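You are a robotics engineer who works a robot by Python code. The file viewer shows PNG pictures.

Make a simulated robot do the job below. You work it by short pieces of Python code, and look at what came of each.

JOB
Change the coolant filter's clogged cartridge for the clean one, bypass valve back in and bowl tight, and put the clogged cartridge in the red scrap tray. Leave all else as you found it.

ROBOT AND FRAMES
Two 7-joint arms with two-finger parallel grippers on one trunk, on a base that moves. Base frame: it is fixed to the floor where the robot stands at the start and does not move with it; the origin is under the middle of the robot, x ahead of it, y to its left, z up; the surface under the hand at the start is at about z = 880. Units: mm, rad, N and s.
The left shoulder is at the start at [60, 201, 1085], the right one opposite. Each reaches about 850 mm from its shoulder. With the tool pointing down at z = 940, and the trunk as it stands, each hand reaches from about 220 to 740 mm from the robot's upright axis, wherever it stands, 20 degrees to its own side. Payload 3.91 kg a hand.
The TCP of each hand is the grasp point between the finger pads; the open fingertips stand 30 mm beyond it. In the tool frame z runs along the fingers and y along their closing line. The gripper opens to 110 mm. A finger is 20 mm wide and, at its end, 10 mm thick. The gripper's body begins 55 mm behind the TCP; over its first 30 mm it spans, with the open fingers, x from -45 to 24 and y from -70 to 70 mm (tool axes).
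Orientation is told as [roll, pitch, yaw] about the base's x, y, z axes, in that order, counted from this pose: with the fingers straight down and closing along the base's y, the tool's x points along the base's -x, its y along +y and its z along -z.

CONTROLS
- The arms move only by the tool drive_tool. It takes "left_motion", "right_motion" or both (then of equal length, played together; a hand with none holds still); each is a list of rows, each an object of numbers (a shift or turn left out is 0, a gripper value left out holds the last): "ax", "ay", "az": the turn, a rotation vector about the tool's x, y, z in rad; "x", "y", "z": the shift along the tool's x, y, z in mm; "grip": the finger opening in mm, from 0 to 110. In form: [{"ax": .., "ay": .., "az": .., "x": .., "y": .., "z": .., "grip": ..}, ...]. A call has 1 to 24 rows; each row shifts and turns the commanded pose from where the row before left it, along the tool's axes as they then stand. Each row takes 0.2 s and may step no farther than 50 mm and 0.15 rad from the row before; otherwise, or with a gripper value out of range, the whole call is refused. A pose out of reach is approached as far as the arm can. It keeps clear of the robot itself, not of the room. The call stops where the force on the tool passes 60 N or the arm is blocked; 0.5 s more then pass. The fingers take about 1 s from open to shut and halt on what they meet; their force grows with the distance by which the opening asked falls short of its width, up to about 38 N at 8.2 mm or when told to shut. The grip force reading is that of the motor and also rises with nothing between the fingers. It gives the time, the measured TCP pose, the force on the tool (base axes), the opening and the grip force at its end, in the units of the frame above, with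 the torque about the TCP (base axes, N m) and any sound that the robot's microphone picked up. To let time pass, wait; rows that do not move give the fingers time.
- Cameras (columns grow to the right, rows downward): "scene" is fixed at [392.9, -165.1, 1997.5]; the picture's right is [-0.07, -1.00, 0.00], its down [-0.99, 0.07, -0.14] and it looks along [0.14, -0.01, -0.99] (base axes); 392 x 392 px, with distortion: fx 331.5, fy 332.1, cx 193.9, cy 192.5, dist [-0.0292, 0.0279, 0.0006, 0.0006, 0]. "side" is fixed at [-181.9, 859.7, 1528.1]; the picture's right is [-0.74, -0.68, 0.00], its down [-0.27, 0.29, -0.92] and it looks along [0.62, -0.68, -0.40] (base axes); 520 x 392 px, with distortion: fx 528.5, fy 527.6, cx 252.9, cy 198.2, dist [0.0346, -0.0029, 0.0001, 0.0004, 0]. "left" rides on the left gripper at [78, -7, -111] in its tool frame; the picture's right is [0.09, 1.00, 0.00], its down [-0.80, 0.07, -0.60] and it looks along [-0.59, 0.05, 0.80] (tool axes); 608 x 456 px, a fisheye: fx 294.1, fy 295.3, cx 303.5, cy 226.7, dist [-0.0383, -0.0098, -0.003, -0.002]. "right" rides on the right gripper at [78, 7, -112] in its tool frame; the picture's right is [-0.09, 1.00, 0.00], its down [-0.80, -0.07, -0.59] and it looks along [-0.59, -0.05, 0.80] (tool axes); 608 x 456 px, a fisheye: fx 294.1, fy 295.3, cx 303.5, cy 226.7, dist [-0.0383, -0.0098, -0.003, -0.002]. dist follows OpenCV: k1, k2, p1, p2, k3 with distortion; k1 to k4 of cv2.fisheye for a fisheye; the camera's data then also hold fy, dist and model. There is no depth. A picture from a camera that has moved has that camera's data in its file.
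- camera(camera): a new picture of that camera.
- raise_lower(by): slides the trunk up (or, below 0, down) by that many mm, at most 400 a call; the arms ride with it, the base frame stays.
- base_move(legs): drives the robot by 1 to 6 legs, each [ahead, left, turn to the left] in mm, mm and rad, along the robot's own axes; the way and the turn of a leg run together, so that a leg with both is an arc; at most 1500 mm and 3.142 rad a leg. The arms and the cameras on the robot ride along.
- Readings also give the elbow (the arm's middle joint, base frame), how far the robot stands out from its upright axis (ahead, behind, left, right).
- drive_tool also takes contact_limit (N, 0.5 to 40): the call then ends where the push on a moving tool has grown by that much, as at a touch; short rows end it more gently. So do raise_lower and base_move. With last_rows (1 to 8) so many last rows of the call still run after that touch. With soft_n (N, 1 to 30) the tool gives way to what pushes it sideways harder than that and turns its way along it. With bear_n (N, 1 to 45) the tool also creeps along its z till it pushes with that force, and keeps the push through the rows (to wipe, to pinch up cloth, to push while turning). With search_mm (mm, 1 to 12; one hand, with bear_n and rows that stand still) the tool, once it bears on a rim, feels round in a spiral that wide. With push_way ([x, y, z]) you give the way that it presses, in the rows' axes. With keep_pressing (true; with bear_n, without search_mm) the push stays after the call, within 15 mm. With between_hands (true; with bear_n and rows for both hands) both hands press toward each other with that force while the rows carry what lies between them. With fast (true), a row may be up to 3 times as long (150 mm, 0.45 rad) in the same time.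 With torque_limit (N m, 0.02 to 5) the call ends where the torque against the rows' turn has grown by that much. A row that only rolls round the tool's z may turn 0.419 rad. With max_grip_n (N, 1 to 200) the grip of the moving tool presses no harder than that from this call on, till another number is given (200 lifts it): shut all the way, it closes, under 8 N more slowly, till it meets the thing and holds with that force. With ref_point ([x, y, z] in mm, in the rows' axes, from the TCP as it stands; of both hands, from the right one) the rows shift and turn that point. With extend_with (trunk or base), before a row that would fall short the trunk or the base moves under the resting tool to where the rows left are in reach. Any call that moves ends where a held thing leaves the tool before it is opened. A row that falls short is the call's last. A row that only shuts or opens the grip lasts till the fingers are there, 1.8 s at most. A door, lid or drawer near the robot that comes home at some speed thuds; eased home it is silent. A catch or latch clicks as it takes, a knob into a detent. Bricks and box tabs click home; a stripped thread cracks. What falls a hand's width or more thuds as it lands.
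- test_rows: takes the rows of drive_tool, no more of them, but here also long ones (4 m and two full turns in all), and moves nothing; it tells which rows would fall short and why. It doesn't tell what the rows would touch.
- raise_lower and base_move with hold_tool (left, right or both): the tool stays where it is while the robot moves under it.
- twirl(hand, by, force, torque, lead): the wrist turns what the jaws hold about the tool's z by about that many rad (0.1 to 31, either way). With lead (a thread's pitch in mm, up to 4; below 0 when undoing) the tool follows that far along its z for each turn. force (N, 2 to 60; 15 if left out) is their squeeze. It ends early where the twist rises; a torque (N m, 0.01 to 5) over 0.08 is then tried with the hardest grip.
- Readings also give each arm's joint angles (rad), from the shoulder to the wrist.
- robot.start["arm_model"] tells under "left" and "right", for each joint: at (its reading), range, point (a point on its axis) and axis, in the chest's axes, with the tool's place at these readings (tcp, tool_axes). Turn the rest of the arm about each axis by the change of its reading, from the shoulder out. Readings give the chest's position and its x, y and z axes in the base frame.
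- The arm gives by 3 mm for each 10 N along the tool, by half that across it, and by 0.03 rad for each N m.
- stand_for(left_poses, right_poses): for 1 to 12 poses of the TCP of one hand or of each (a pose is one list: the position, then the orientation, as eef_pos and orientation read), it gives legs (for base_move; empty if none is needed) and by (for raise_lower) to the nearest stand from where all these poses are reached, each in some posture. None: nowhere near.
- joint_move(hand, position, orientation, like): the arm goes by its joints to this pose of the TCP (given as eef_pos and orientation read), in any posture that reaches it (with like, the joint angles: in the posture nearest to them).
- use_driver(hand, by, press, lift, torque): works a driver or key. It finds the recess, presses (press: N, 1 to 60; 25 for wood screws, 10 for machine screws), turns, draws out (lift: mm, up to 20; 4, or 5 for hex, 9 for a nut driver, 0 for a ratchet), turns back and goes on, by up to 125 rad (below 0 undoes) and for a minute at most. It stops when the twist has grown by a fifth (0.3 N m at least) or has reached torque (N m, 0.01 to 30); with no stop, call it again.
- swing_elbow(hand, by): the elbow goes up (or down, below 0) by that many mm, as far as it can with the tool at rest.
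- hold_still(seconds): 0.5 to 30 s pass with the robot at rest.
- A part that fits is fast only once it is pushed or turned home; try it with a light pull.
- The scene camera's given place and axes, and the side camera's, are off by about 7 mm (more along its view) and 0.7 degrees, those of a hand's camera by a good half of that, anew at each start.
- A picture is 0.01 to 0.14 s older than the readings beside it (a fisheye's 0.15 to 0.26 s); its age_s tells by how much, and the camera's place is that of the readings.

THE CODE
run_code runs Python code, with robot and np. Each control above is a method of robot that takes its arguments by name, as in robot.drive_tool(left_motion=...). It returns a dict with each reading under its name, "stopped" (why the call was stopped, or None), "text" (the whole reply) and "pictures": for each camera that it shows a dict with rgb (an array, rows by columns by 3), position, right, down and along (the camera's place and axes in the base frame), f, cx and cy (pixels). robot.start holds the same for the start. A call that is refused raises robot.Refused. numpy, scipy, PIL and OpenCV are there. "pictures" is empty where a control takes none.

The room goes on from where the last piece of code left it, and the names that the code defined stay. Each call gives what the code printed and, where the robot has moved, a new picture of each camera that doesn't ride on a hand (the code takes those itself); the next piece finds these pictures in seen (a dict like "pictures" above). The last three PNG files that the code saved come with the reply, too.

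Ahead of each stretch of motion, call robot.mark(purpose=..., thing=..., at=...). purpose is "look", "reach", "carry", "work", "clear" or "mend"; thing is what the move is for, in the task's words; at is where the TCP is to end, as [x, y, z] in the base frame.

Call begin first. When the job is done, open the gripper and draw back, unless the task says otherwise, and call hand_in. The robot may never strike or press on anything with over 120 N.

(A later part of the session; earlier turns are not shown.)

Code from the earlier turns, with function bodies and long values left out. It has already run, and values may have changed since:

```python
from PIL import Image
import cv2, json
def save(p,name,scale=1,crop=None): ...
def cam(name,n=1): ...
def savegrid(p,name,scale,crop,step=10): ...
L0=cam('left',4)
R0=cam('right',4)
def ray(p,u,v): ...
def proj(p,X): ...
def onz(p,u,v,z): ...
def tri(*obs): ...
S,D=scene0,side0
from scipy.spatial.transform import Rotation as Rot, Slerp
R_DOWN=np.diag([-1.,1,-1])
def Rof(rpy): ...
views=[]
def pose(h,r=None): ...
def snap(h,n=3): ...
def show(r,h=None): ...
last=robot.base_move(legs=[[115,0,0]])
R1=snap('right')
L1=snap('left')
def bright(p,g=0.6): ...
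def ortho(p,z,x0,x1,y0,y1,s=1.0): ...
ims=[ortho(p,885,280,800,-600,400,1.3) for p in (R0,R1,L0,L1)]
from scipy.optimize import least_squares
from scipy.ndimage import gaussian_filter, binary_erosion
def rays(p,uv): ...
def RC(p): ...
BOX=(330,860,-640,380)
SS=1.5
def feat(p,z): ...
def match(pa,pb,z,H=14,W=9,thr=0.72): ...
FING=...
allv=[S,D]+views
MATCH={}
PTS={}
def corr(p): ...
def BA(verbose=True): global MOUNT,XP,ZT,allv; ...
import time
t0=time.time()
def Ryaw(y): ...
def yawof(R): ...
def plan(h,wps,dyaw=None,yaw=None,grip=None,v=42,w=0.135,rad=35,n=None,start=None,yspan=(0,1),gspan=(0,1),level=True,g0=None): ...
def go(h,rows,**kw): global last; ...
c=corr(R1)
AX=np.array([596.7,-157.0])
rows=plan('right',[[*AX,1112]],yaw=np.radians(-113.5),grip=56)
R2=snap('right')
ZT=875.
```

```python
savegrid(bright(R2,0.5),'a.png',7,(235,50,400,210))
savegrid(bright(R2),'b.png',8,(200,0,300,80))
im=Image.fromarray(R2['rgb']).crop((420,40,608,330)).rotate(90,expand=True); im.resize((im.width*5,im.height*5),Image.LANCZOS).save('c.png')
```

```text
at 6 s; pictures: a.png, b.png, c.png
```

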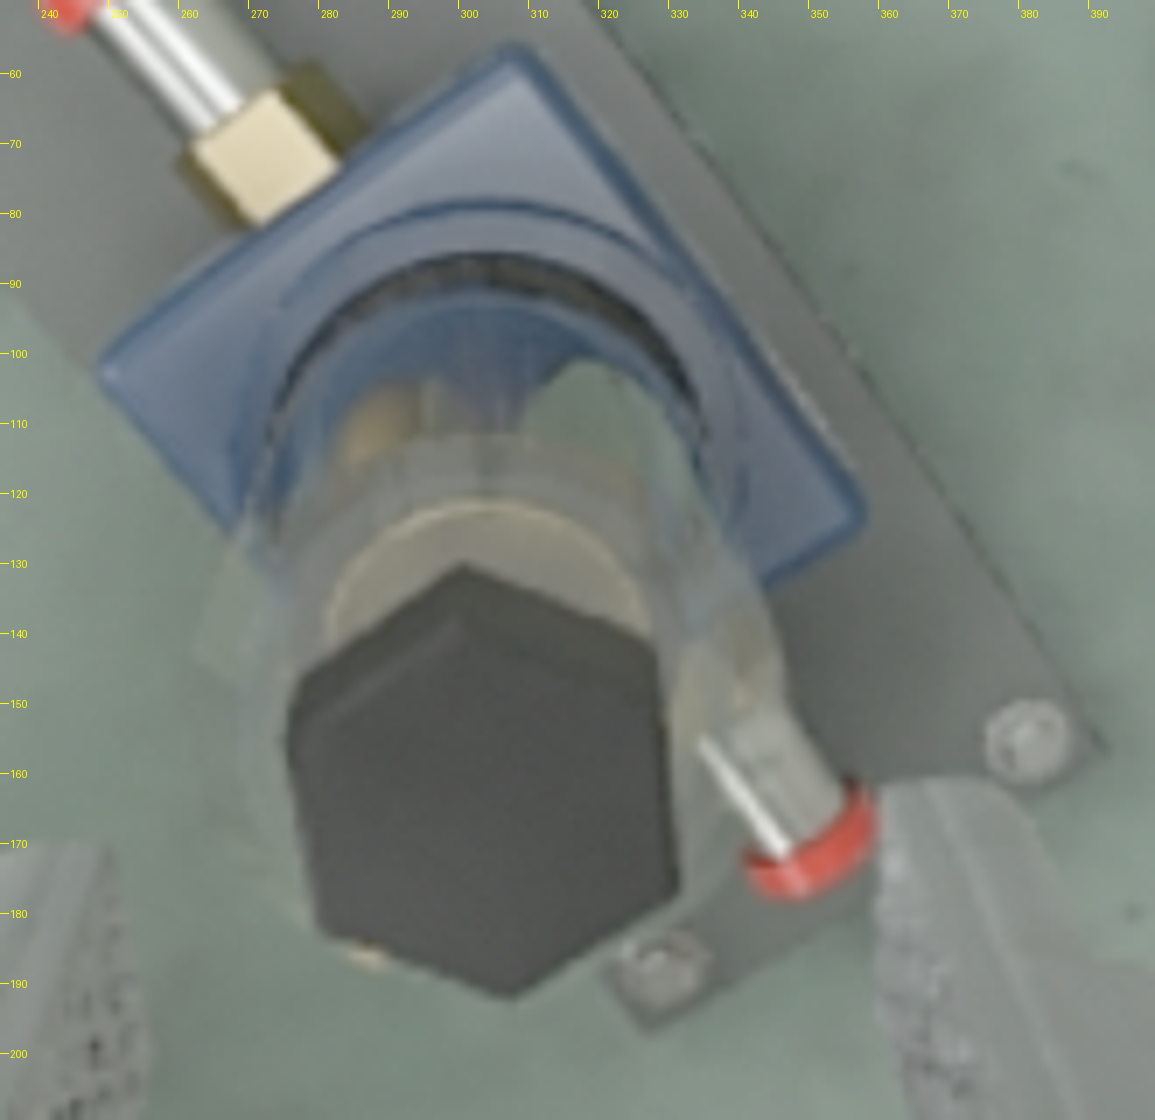

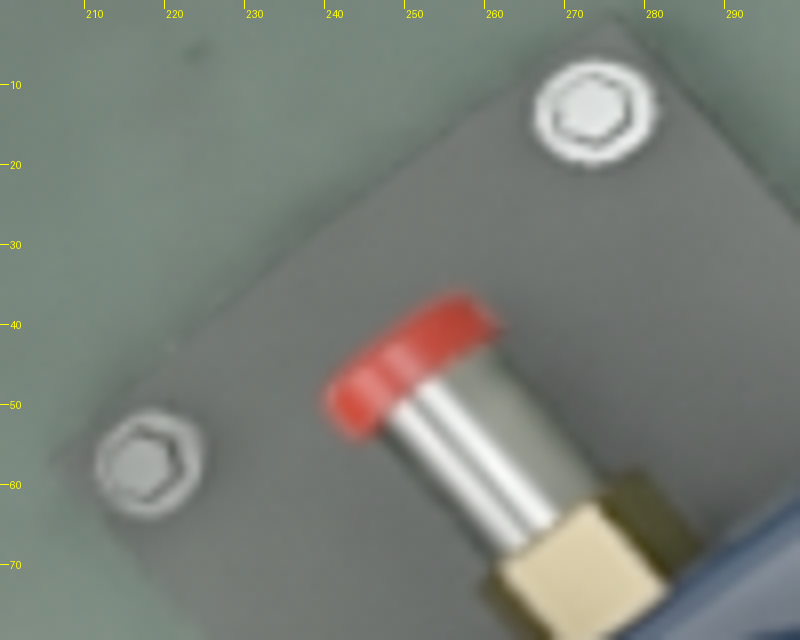

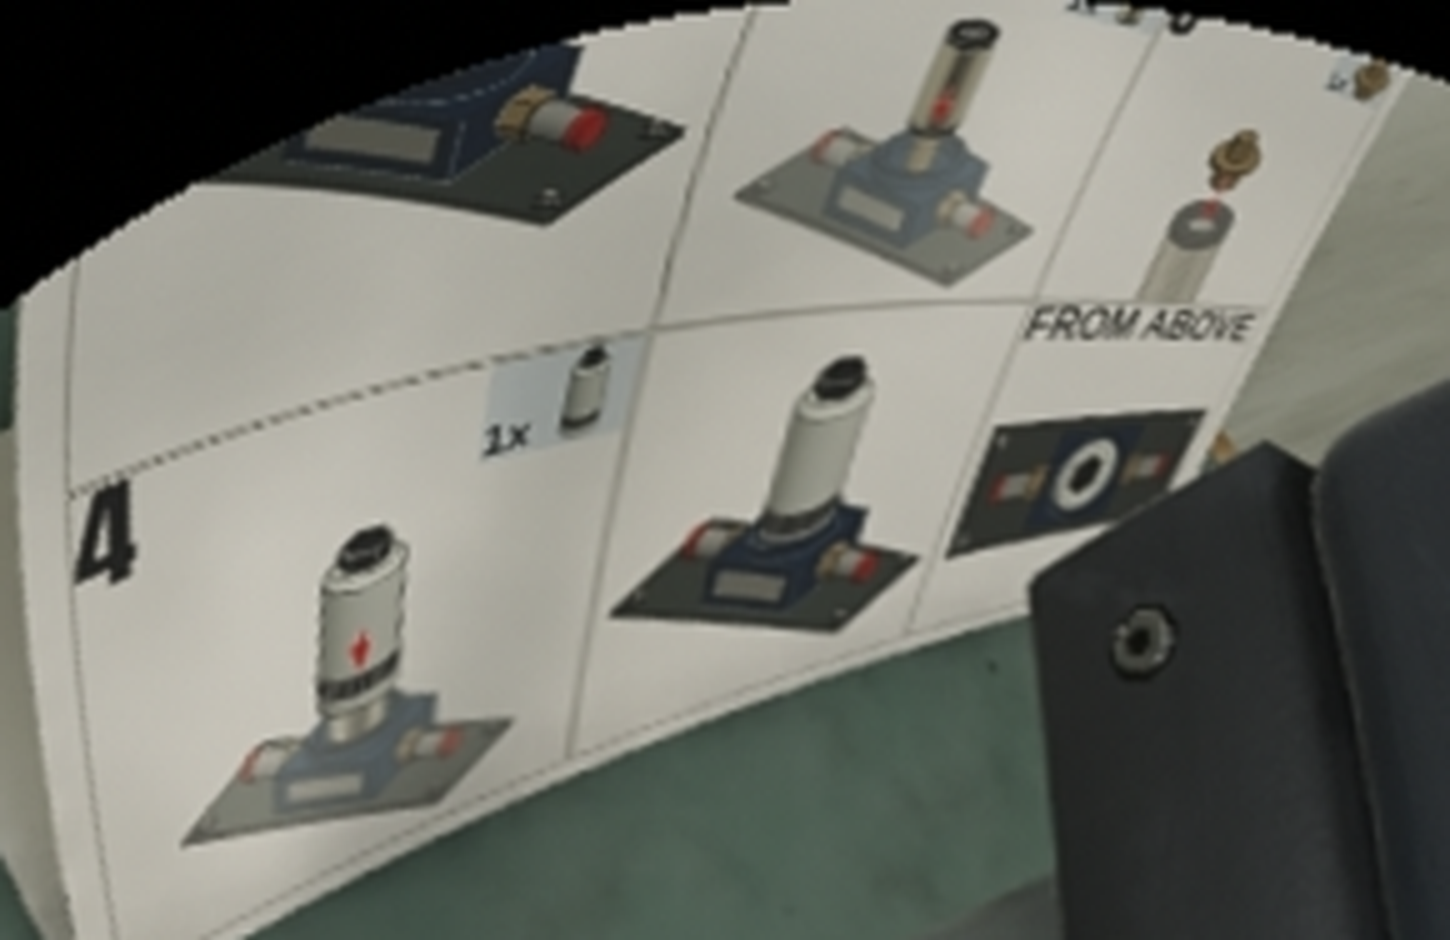

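```python
PTS['NR'].append((R2,(329,187.3))); PTS['FR'].append((R2,(381.3,155.3))); PTS['NL'].append((R2,(218,57.6))); PTS['FL'].append((R2,(273.8,13.3)))
PTS['hexa']=[(R1,(402.2,239.3)),(R2,(280,182.5))]; PTS['hexb']=[(R1,(417.3,229.6)),(R2,(275.2,154.5))]
PTS['hexb0']=[(R1,(412.5,221.8)),(R2,(277.5,146))]
BA()
c=corr(R2)
uv=[(300,138),(329.8,150.5),(331.8,177.5),(307,192.6),(280,182.5),(275.2,154.5)]
for z in (1052,1054,1056,1058):
    H=np.array([onz(c,*q,z) for q in uv]); m=H.mean(0); d=H-m
    print(z,m,np.linalg.norm(d,axis=1),np.degrees(np.arctan2(d[:,1],d[:,0])), 'rel',m-c['tcp'])
for z in (1036,1038,1040,1042):
    H=np.array([onz(c,*q,z) for q in [(277.5,146),(300.7,129.7),(328,142)]]); print(z,H[0]+H[2]-H[1],np.linalg.norm(H[0]-H[2]))
print(c['tcp'],Rot.from_matrix(c['R']@R_DOWN).as_euler('xyz'))
pts=np.array([[sx*10,sy*28.25,30] for sy in (-1,1) for sx in (1,-1)]); print(proj(c,c['tcp']+pts@c['R'].T))
```

```text
zt 878.1860795032618 0.6944150664558808 mount [ 1.321  2.385  6.78   6.824 -0.83  -9.404 -5.521 -0.517  3.814 12.31
 -0.074 -2.558] sd [0.187 0.227 0.339 0.912 1.06  1.497 0.181 0.211 0.333 0.798 0.953 1.445]
[(54, 1.93), (32, 1.03), (2594, 0.4), (99, 2.14)]
0 scene [ 4.331  4.256 -6.835  0.557 -5.863 -0.431] [0. 0. 0.]
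1 side [ 13.514  -8.658 -14.591  -0.038   0.396  -0.149] [0. 0. 0.]
2 left [ 1.024  0.362 -1.228  0.597  0.576  0.787] [ 1.703  0.273 -0.927]
3 right [ 1.404  0.963  0.054  0.929 -0.624  2.436] [ 1.314  0.64  -1.402]
4 right [-2.892  2.047  0.696  2.122 -4.165  1.465] [-3.007  2.386 -0.702]
5 left [-2.625 -0.395  0.692 -1.356 -0.479 -0.477] [-2.641 -0.901  0.985]
6 right [ 2.989 -2.952 -0.092  6.078  1.968 -2.653] [ 2.972 -2.722 -0.942]
NR [ 570.347 -268.069  884.634]
NL [538.529 -55.39  884.108]
FL [618.322 -43.894 883.453]
FR [ 649.092 -256.537  886.306]
hex [ 594.887 -156.051 1055.406]
clean [746.826 239.396 965.193]
hexa [ 578.94  -165.651 1056.672]
hexb [ 581.514 -149.653 1044.674]
hexb0 [ 582.016 -149.75  1029.824]
1052 [ 594.471 -161.792 1052.   ] [18.973 19.155 19.303 18.952 19.22  19.451] [  68.458    6.062  -51.794 -112.649 -172.179  126.66 ] rel [ -3.501  -2.97  -59.258]
1054 [ 594.928 -161.011 1054.   ] [18.747 18.927 19.073 18.727 18.991 19.22 ] [  68.458    6.062  -51.794 -112.649 -172.179  126.66 ] rel [ -3.043  -2.189 -57.258]
1056 [ 595.386 -160.231 1056.   ] [18.521 18.7   18.844 18.501 18.763 18.988] [  68.458    6.062  -51.794 -112.649 -172.179  126.66 ] rel [ -2.586  -1.408 -55.258]
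1058 [ 595.843 -159.45  1058.   ] [18.296 18.472 18.614 18.276 18.534 18.757] [  68.458    6.062  -51.794 -112.649 -172.179  126.66 ] rel [ -2.129  -0.628 -53.258]
1036 [ 594.323 -162.379 1036.   ] 33.52905816452555
1038 [ 594.742 -161.66  1038.   ] 33.16486868337489
1040 [ 595.161 -160.941 1040.   ] 32.800679202224224
1042 [ 595.58  -160.221 1042.   ] 32.43648972107368
[ 597.972 -158.822 1111.258] [-0.002  0.01  -1.986]
[[250.896 168.8  ]
 [257.111 201.087]
 [359.224 160.991]
 [358.943 194.3  ]]
at 6 s; pictures: none, as the robot has not moved
```

```python
PTS['hexa']=[(R1,(402.2,239.3)),(R2,(307,192.6))]; PTS['hexb']=[(R1,(417.3,229.6)),(R2,(280,182.5))]
del PTS['hexb0']
BA()
c=corr(R2)
for z in (1052,1054,1056,1058):
    H=np.array([onz(c,*q,z) for q in uv]); m=H.mean(0); d=H-m
    print(z,m,np.linalg.norm(d,axis=1),np.degrees(np.arctan2(d[:,1],d[:,0])), 'rel',m-c['tcp'])
for z in (1036,1038,1040,1042):
    H=np.array([onz(c,*q,z) for q in [(277.5,146),(300.7,129.7),(328,142)]]); print(z,H[0]+H[2]-H[1],np.linalg.norm(H[0]-H[2]), onz(corr(R1),412.5,221.8,z), onz(corr(R1),398.8,231.8,z))
print(c['tcp'],Rot.from_matrix(c['R']@R_DOWN).as_euler('xyz'))
```

```text
zt 877.5365962074751 0.6924450361333507 mount [ 1.395  2.46   6.718  5.871 -1.487 -7.554 -5.24  -1.213  4.166  7.735
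 -2.363 -2.585] sd [0.187 0.227 0.339 0.908 1.05  1.494 0.179 0.211 0.331 0.791 0.93  1.443]
[(54, 1.19), (32, 0.93), (2594, 0.36), (93, 0.31)]
0 scene [ 2.088  0.041 -5.556  4.052 -8.279 -2.803] [0. 0. 0.]
1 side [ 13.714  -4.769 -11.57    0.963   0.748  -2.016] [0. 0. 0.]
2 left [ 1.239  0.227 -0.98   0.728  0.588  0.619] [ 1.918  0.139 -0.679]
3 right [ 1.265  0.163 -0.13  -1.975  0.469  0.631] [ 1.175 -0.16  -1.586]
4 right [-2.028  0.377  0.732  0.594 -0.376 -0.447] [-2.143  0.717 -0.666]
5 left [-2.186 -0.828  1.057 -1.006 -0.624 -0.805] [-2.202 -1.334  1.35 ]
6 right [ 1.621  0.087 -0.583 -0.713 -1.016 -0.101] [ 1.604  0.316 -1.433]
NR [ 570.645 -268.765  883.952]
NL [539.125 -55.589 884.12 ]
FL [618.558 -44.094 883.946]
FR [ 649.711 -257.374  884.541]
hex [ 595.699 -157.205 1055.318]
clean [749.44  239.566 965.003]
hexa [ 587.083 -174.218 1055.963]
hexb [ 575.87  -159.74  1056.204]
1052 [ 593.476 -159.021 1052.   ] [18.952 19.056 19.278 18.946 19.111 19.401] [  68.609    6.138  -51.939 -112.56  -172.169  126.508] rel [ -3.128  -3.237 -58.767]
1054 [ 593.92  -158.216 1054.   ] [18.725 18.828 19.047 18.719 18.882 19.169] [  68.609    6.138  -51.939 -112.56  -172.169  126.508] rel [ -2.684  -2.431 -56.767]
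1056 [ 594.364 -157.41  1056.   ] [18.498 18.599 18.816 18.492 18.653 18.936] [  68.609    6.138  -51.939 -112.56  -172.169  126.508] rel [ -2.24   -1.626 -54.767]
1058 [ 594.808 -156.604 1058.   ] [18.271 18.371 18.585 18.265 18.424 18.704] [  68.609    6.138  -51.939 -112.56  -172.169  126.508] rel [ -1.796  -0.82  -52.767]
1036 [ 593.439 -159.797 1036.   ] 33.3753234623421 [ 581.121 -157.629 1036.   ] [ 592.883 -171.363 1036.   ]
1038 [ 593.844 -159.053 1038.   ] 33.01048879869852 [ 579.616 -158.45  1038.   ] [ 591.277 -172.065 1038.   ]
1040 [ 594.25  -158.309 1040.   ] 32.64565413505503 [ 578.111 -159.27  1040.   ] [ 589.672 -172.768 1040.   ]
1042 [ 594.655 -157.566 1042.   ] 32.28081947141145 [ 576.606 -160.09  1042.   ] [ 588.066 -173.47  1042.   ]
[ 596.604 -155.784 1110.767] [ 0.004  0.005 -1.984]
at 6 s; pictures: none, as the robot has not moved
```

```python
p,R=pose('right'); tgt=p+[-2.1,-1.2,-36.5]
robot.mark(purpose='reach',thing='filter bowl',at=tgt.round(1).tolist())
rows=plan('right',[tgt],yaw=np.radians(-112.6),v=14)
go('right',rows,contact_limit=10)
if not last['stopped']:
    go('right',[{'grip':0},{},{}])
R3=snap('right'); save(R3,'r.png',2)
```

```text
t 7.8 stopped None
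right eef_pos=[592.9, -157.0, 1075.1] orientation=[-0.008, -0.002, -1.968] wrist_force=[-0.6, -0.3, -0.2] torque=[0.01, 0.06, 0.0] opening=56.5 grasp_force=0.0 joint angles=[-0.147, 0.457, 0.147, 1.564, -0.417, 1.262, 2.409]
  | right joints allow a turn about the tool's z of: [0.698, -5.934]
  | chest position: [118.7, -0.6, 1084.7]
t 9.2 stopped None
right eef_pos=[592.7, -157.4, 1075.3] orientation=[0.002, -0.003, -1.965] wrist_force=[-1.7, -2.2, -0.3] torque=[-0.07, 0.03, 0.04] opening=36.7 grasp_force=37.6 joint angles=[-0.154, 0.454, 0.145, 1.567, -0.424, 1.258, 2.414]
  | right joints allow a turn about the tool's z of: [0.698, -5.934]
  | chest position: [118.6, -0.9, 1084.7]
at 9 s; pictures: scene, side, r.png
```

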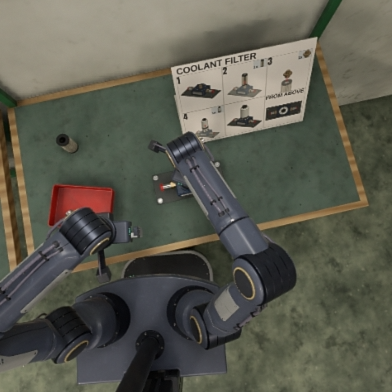

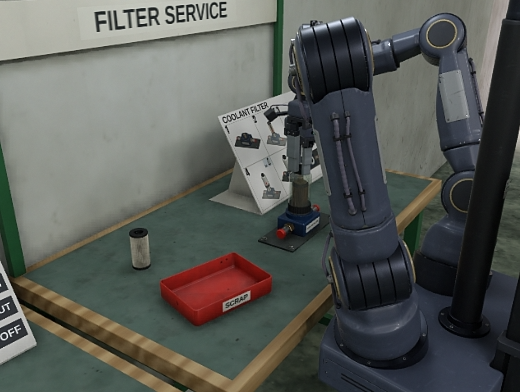

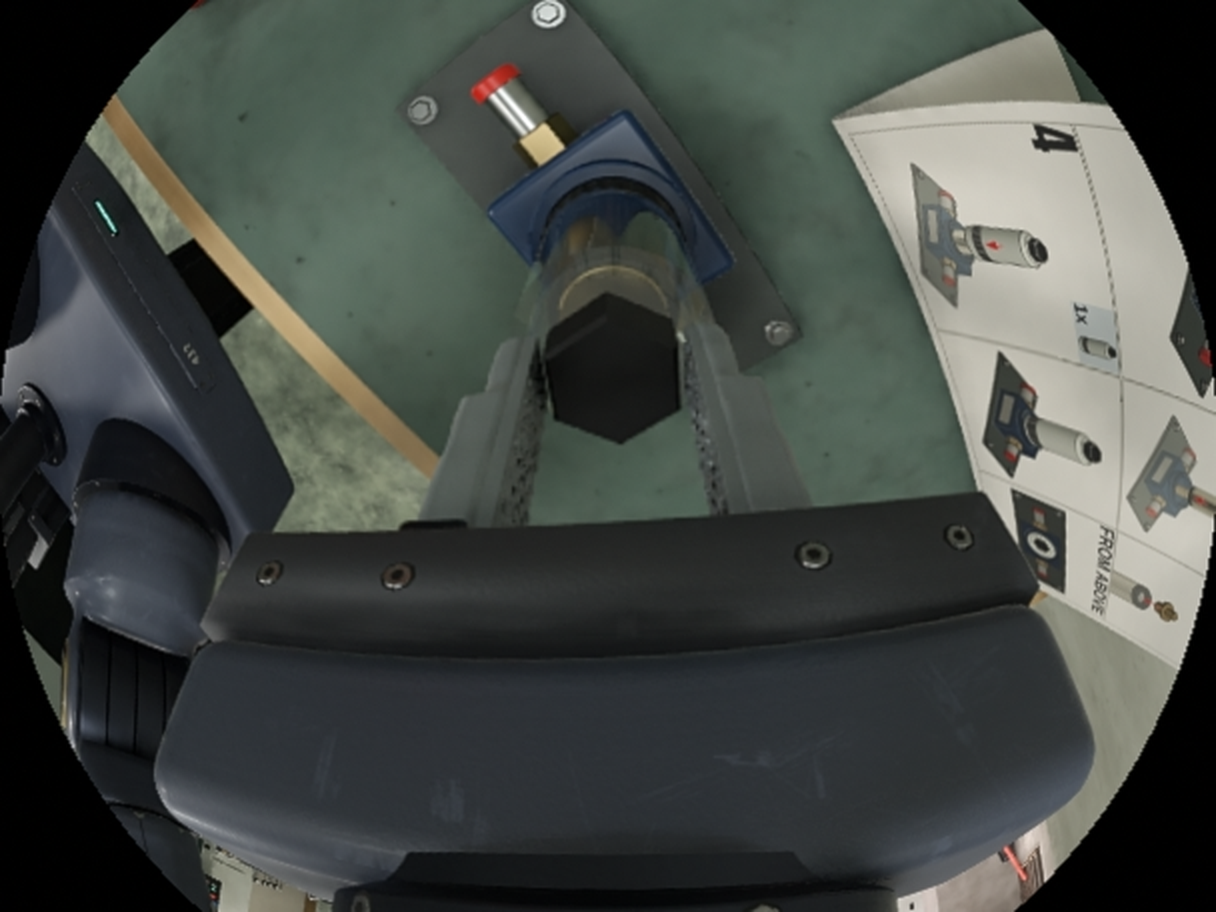

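```python
def toolcam(p):
    """the picture with its camera in the tool frame (corrected mount)"""
    q={k:v for k,v in p.items() if k not in('_c','_m')}; t,R=MOUNT[p['hand']]
    q['position']=t; q['right'],q['down'],q['along']=R.T; return q
def overlay(p,curves,name,scale,crop,g=0.55):
    from PIL import ImageDraw
    savegrid(bright(p,g),name,scale,crop); im=Image.open(name); d=ImageDraw.Draw(im)
    for k,cv in enumerate(curves):
        uv=(proj(p,cv)-np.array(crop[:2])+0.5)*scale
        d.line([tuple(q) for q in uv],fill=[(255,0,0),(0,255,255),(255,255,0),(0,255,0),(255,0,255)][k%5],width=1)
    im.save(name)
def circ(c,r,n=48,a0=0):
    a=a0+np.linspace(0,2*np.pi,n+1); return np.array(c)+np.stack([r*np.cos(a),r*np.sin(a),0*a],1)
overlay(toolcam(R3),[circ([0,0,17.7],18.5,6),circ([0,0,31.7],18.5,6)],'a.png',6,(230,80,390,240))
GRIP0=last
robot.mark(purpose='work',thing='filter bowl',at=last['right_eef_pos'])
go('right',[{'az':-0.05},{'az':-0.1},{'az':-0.1},{'az':-0.1}],torque_limit=2.5)
R4=cam('right',2); R4['hand']='right'
overlay(toolcam(R4),[circ([0,0,17.7],18.5,6),circ([0,0,31.7],18.5,6)],'b.png',6,(230,80,390,240))
```

```text
t 10.4 stopped None
right eef_pos=[593.0, -157.6, 1075.4] orientation=[0.0, -0.003, -1.617] wrist_force=[-0.8, 0.3, 2.1] torque=[-0.03, -0.02, -0.19] opening=36.7 grasp_force=37.7 joint angles=[-0.113, 0.457, 0.197, 1.567, -0.447, 1.264, 2.08]
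  | right joints allow a turn about the tool's z of: [1.047, -5.585]
  | chest position: [118.6, -0.5, 1084.7]
at 10 s; pictures: scene, side, a.png, b.png
```

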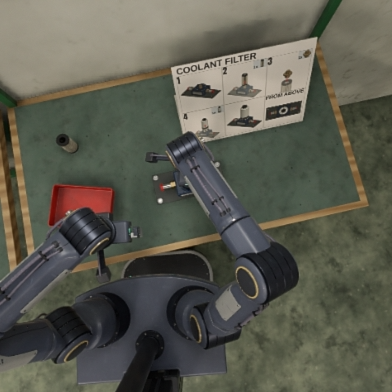

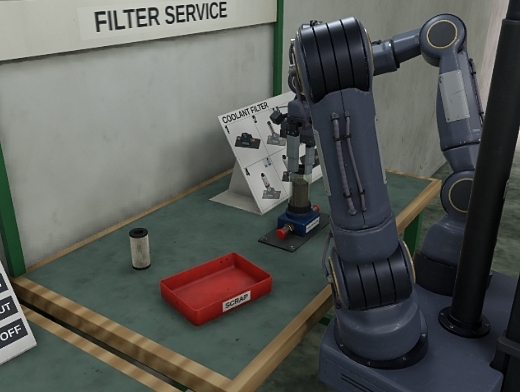

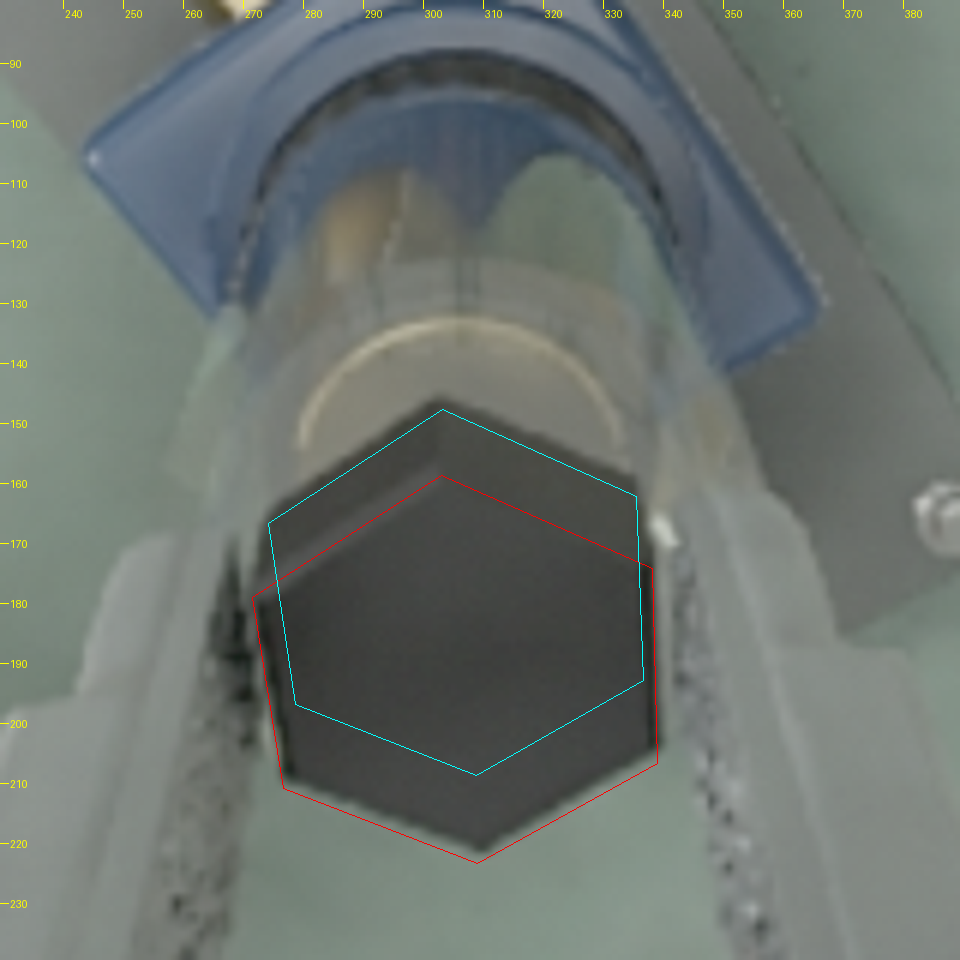

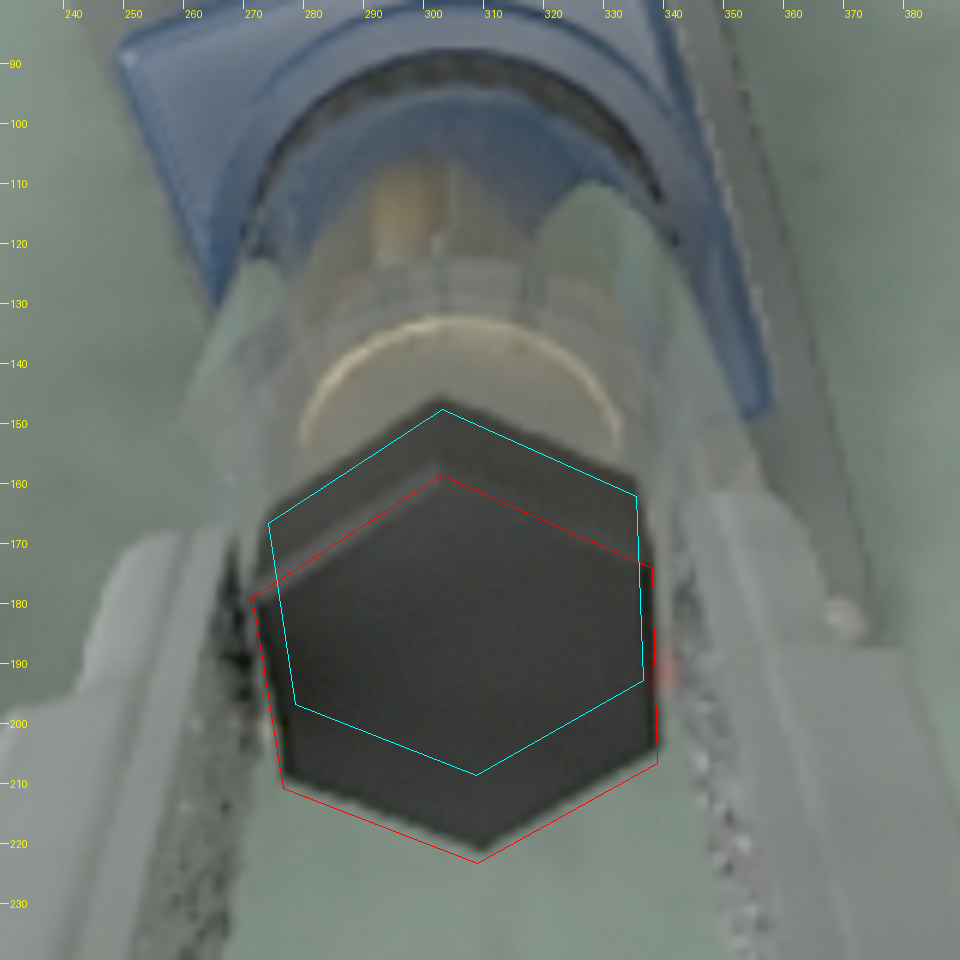

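```python
def turnrows(by,pitch=0,step=0.38,grip=None):
    n=int(np.ceil(abs(by)/step))+1; w=np.ones(n); w[0]=w[-1]=0.5; w/=w.sum()
    rows=[{'az':float(by*k),'z':float(by*k*pitch/(2*np.pi))} for k in w]
    if grip is not None: rows[0]['grip']=grip
    return rows
TURN=-0.35
rows=turnrows(-4.886,3.0)
print(robot.test_rows(right_motion=rows)['text'])
try:
    go('right',rows+[{},{}]); TURN-=4.886
except robot.Refused as e: print(e)
R5=snap('right'); save(R5,'r.png',2)
overlay(toolcam(R5),[circ([0,0,17.7],18.5,6),circ([0,0,31.7],18.5,6)],'b.png',6,(230,60,390,240))
savegrid(bright(cam('side',3)),'a.png',9,(250,140,345,260))
```

```text
every row is in reach
t 13.6 stopped None
right eef_pos=[591.8, -155.9, 1077.9] orientation=[0.0, -0.001, -3.006] wrist_force=[0.2, 2.5, -1.2] torque=[-0.05, 0.0, -0.05] opening=36.7 grasp_force=37.7 joint angles=[0.457, 0.703, 1.121, 1.566, -0.902, 1.538, -2.477]
  | right joints allow a turn about the tool's z of: [5.934, -0.698]
  | chest position: [118.9, -0.6, 1084.8]
at 14 s; pictures: scene, side, r.png, b.png, a.png
```

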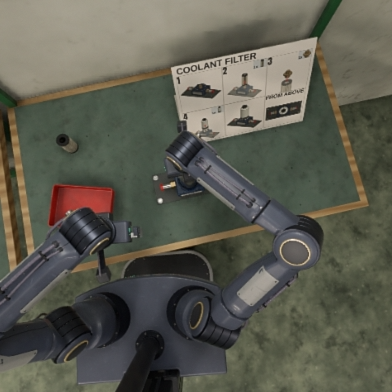

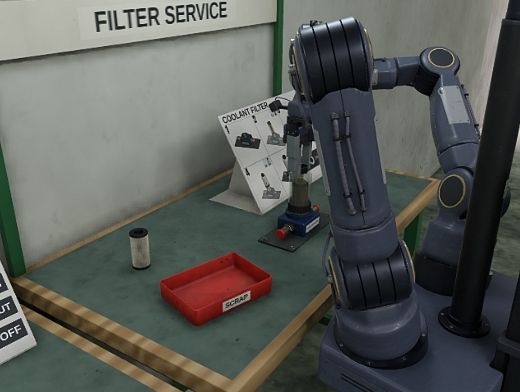

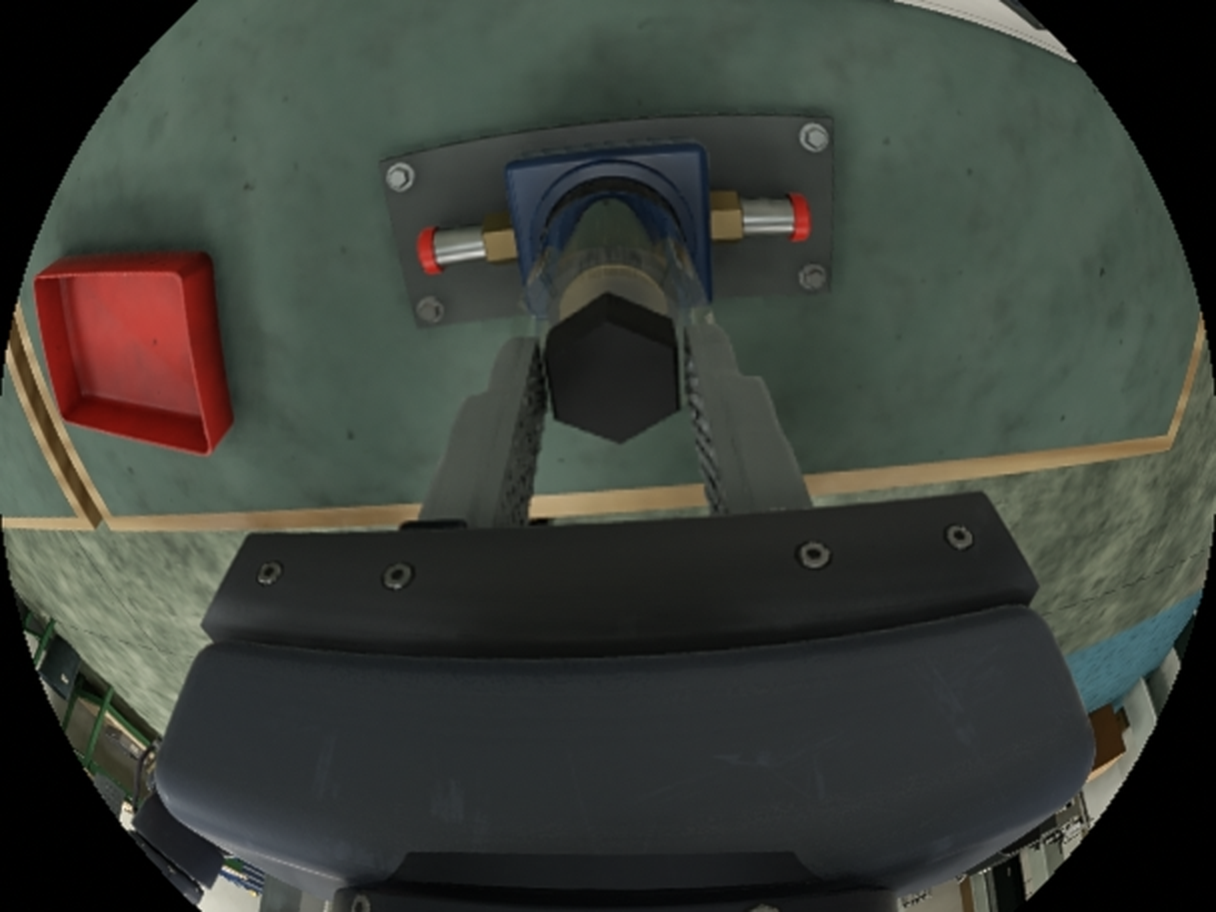

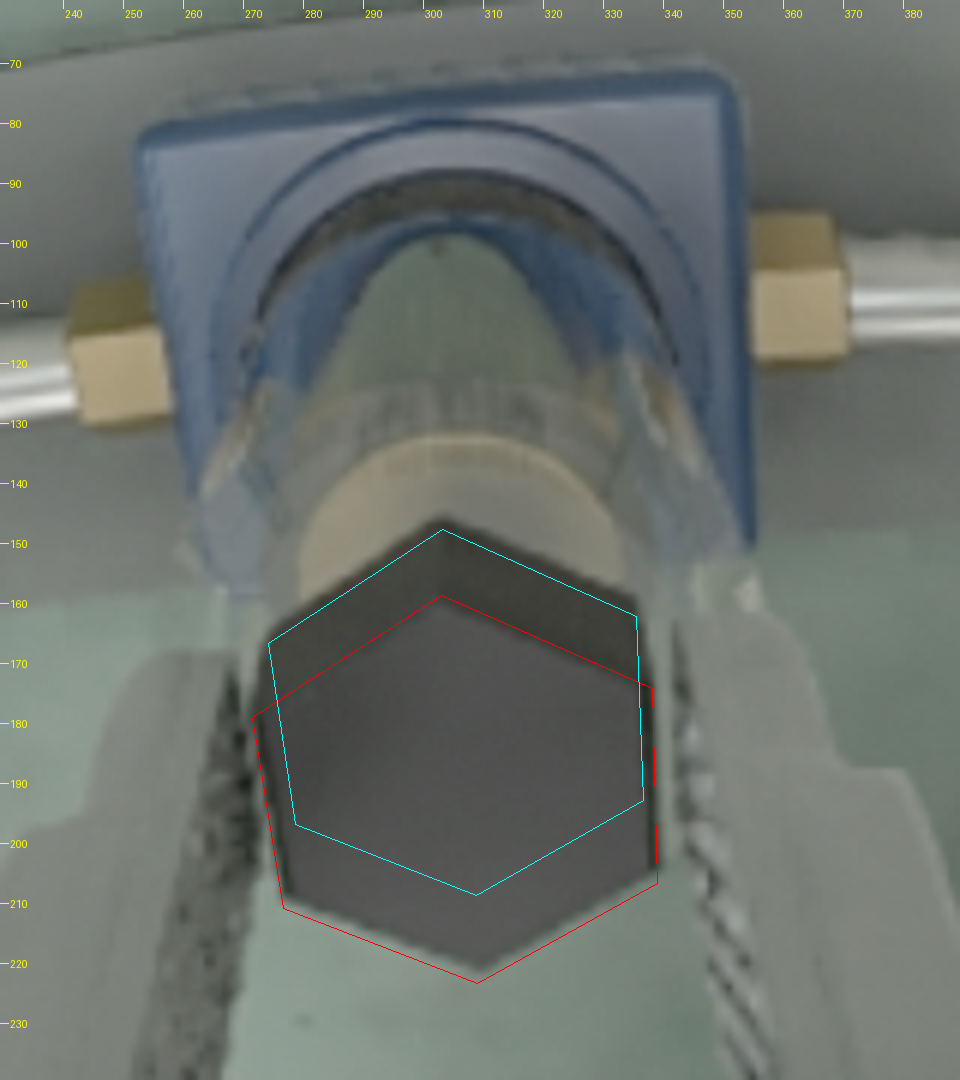

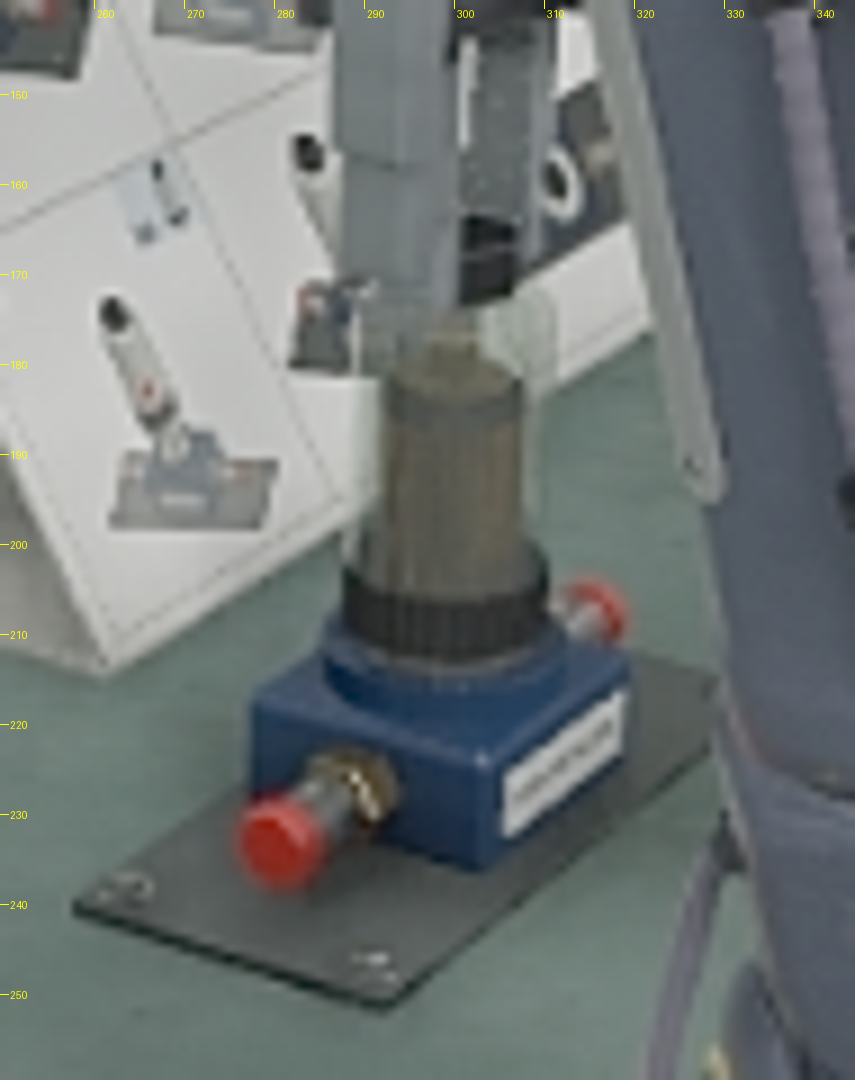

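```python
go('right',[{'grip':48}]+turnrows(5.236)+[{'grip':0},{},{}])
GRIP1=last
R6=snap('right')
overlay(toolcam(R6),[circ([0,0,17.7],18.5,6),circ([0,0,31.7],18.5,6)],'a.png',6,(230,60,390,240))
go('right',turnrows(-5.236,4.6)+[{},{},{}]); TURN-=5.236
R7=cam('right',2); R7['hand']='right'
overlay(toolcam(R7),[circ([0,0,17.7],18.5,6),circ([0,0,31.7],18.5,6)],'b.png',6,(230,60,390,240))
savegrid(bright(cam('side',3)),'c.png',9,(250,140,345,260))
```

```text
t 18.8 stopped None
right eef_pos=[593.0, -156.6, 1077.7] orientation=[0.0, -0.005, -1.964] wrist_force=[1.1, 0.3, 2.1] torque=[-0.02, -0.04, -0.03] opening=36.7 grasp_force=38.1 joint angles=[-0.169, 0.45, 0.124, 1.56, -0.414, 1.265, 2.402]
  | right joints allow a turn about the tool's z of: [0.698, -5.934]
  | chest position: [118.7, -0.6, 1084.2]
t 22.5 stopped None
right eef_pos=[591.0, -157.2, 1081.0] orientation=[-0.002, -0.002, -3.01] wrist_force=[1.7, 5.4, -5.7] torque=[-0.11, -0.1, -0.04] opening=36.7 grasp_force=38.0 joint angles=[0.457, 0.696, 1.119, 1.564, -0.895, 1.538, -2.478]
  | right joints allow a turn about the tool's z of: [5.934, -0.698]
  | chest position: [119.0, -0.4, 1085.6]
at 23 s; pictures: scene, side, a.png, b.png, c.png
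```

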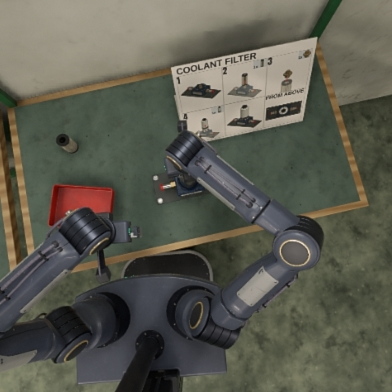

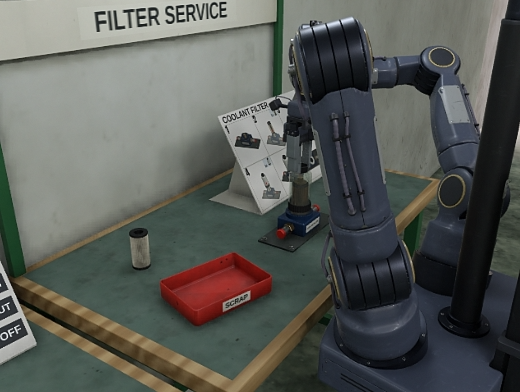

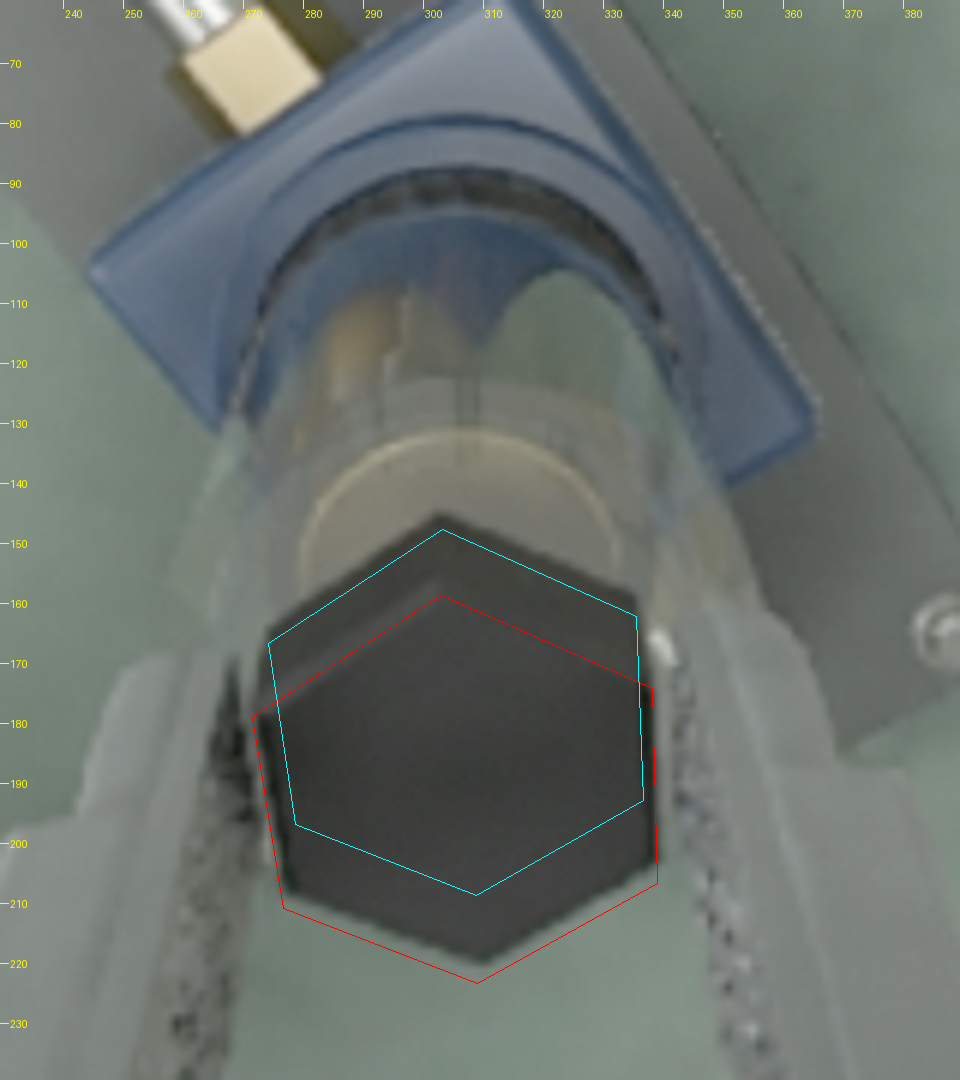

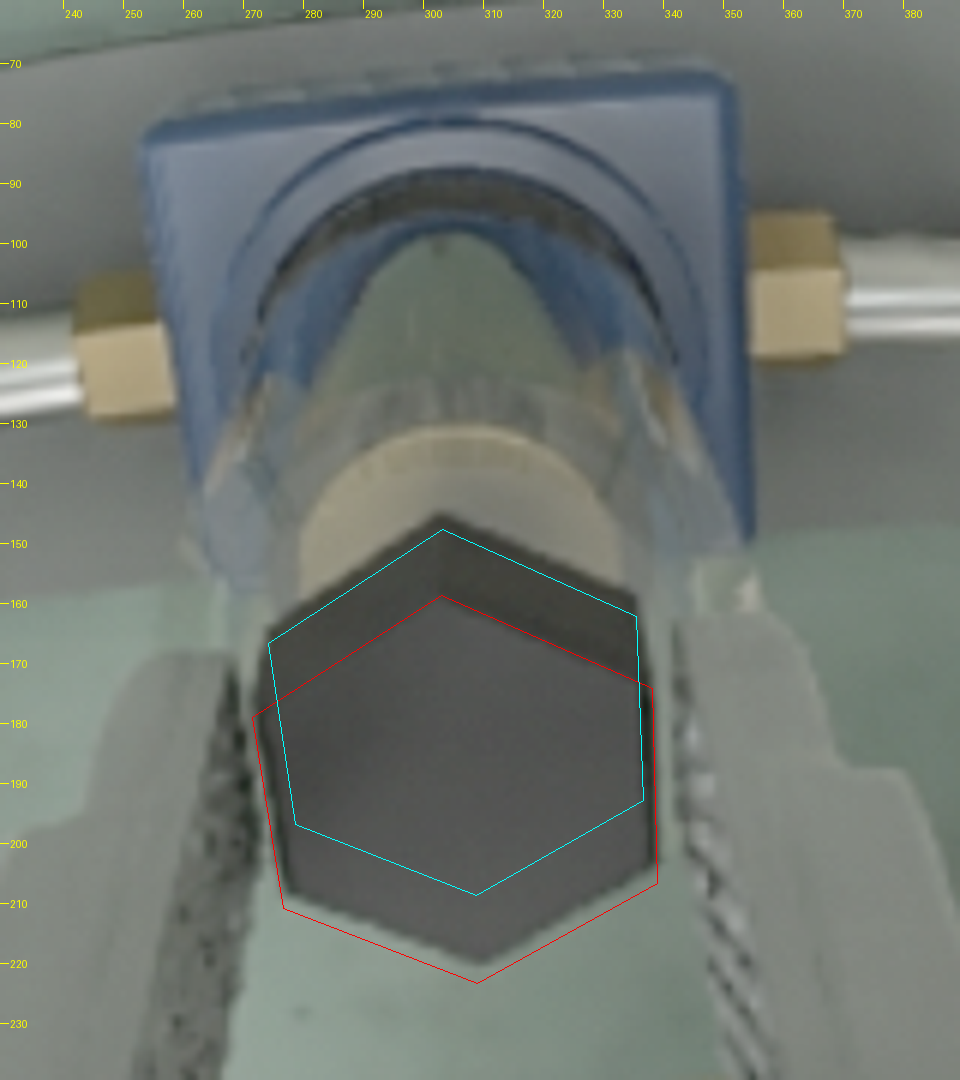

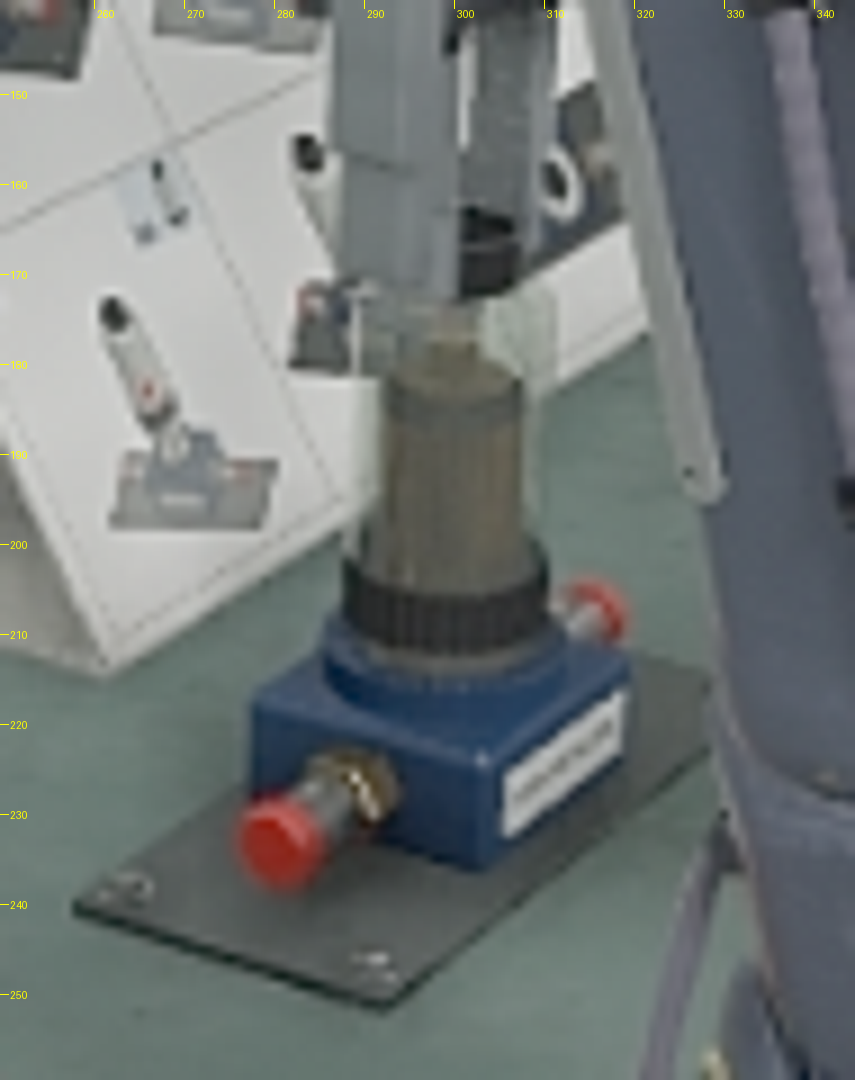

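```python
p,R=pose('right'); d=R.T@np.array([0.2,0.5,-1.6])
go('right',[{'grip':48},{'x':d[0],'y':d[1],'z':d[2],'az':0.1}]+turnrows(5.136)+[{'grip':0},{},{}])
GRIP2=last
R8=cam('right',2); R8['hand']='right'
overlay(toolcam(R8),[circ([0,0,17.7],18.5,6),circ([0,0,31.7],18.5,6)],'a.png',6,(230,60,390,240))
go('right',turnrows(-2.618,7.5)+[{},{}]); TURN-=2.618
R9=snap('right')
overlay(toolcam(R9),[circ([0,0,17.7],18.5,6),circ([0,0,31.7],18.5,6)],'b.png',6,(230,60,390,240))
savegrid(bright(cam('side',3)),'c.png',9,(250,140,345,260))
```

```text
t 28.8 stopped None
right eef_pos=[593.3, -156.7, 1081.1] orientation=[-0.003, 0.001, -1.966] wrist_force=[-1.0, 1.1, -0.4] torque=[-0.02, -0.04, -0.03] opening=36.7 grasp_force=37.7 joint angles=[-0.161, 0.45, 0.138, 1.557, -0.414, 1.269, 2.405]
  | right joints allow a turn about the tool's z of: [0.698, -5.934]
  | chest position: [118.2, 1.1, 1084.8]
t 30.8 stopped None
right eef_pos=[593.4, -156.7, 1081.8] orientation=[-0.002, 0.002, 0.657] wrist_force=[2.9, 1.5, -3.9] torque=[0.0, -0.28, -0.03] opening=36.7 grasp_force=38.2 joint angles=[0.173, 0.51, 0.62, 1.559, -0.627, 1.361, -0.054]
  | right joints allow a turn about the tool's z of: [3.316, -3.316]
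  | chest position: [118.6, 1.0, 1084.6]
at 31 s; pictures: scene, side, a.png, b.png, c.png
```

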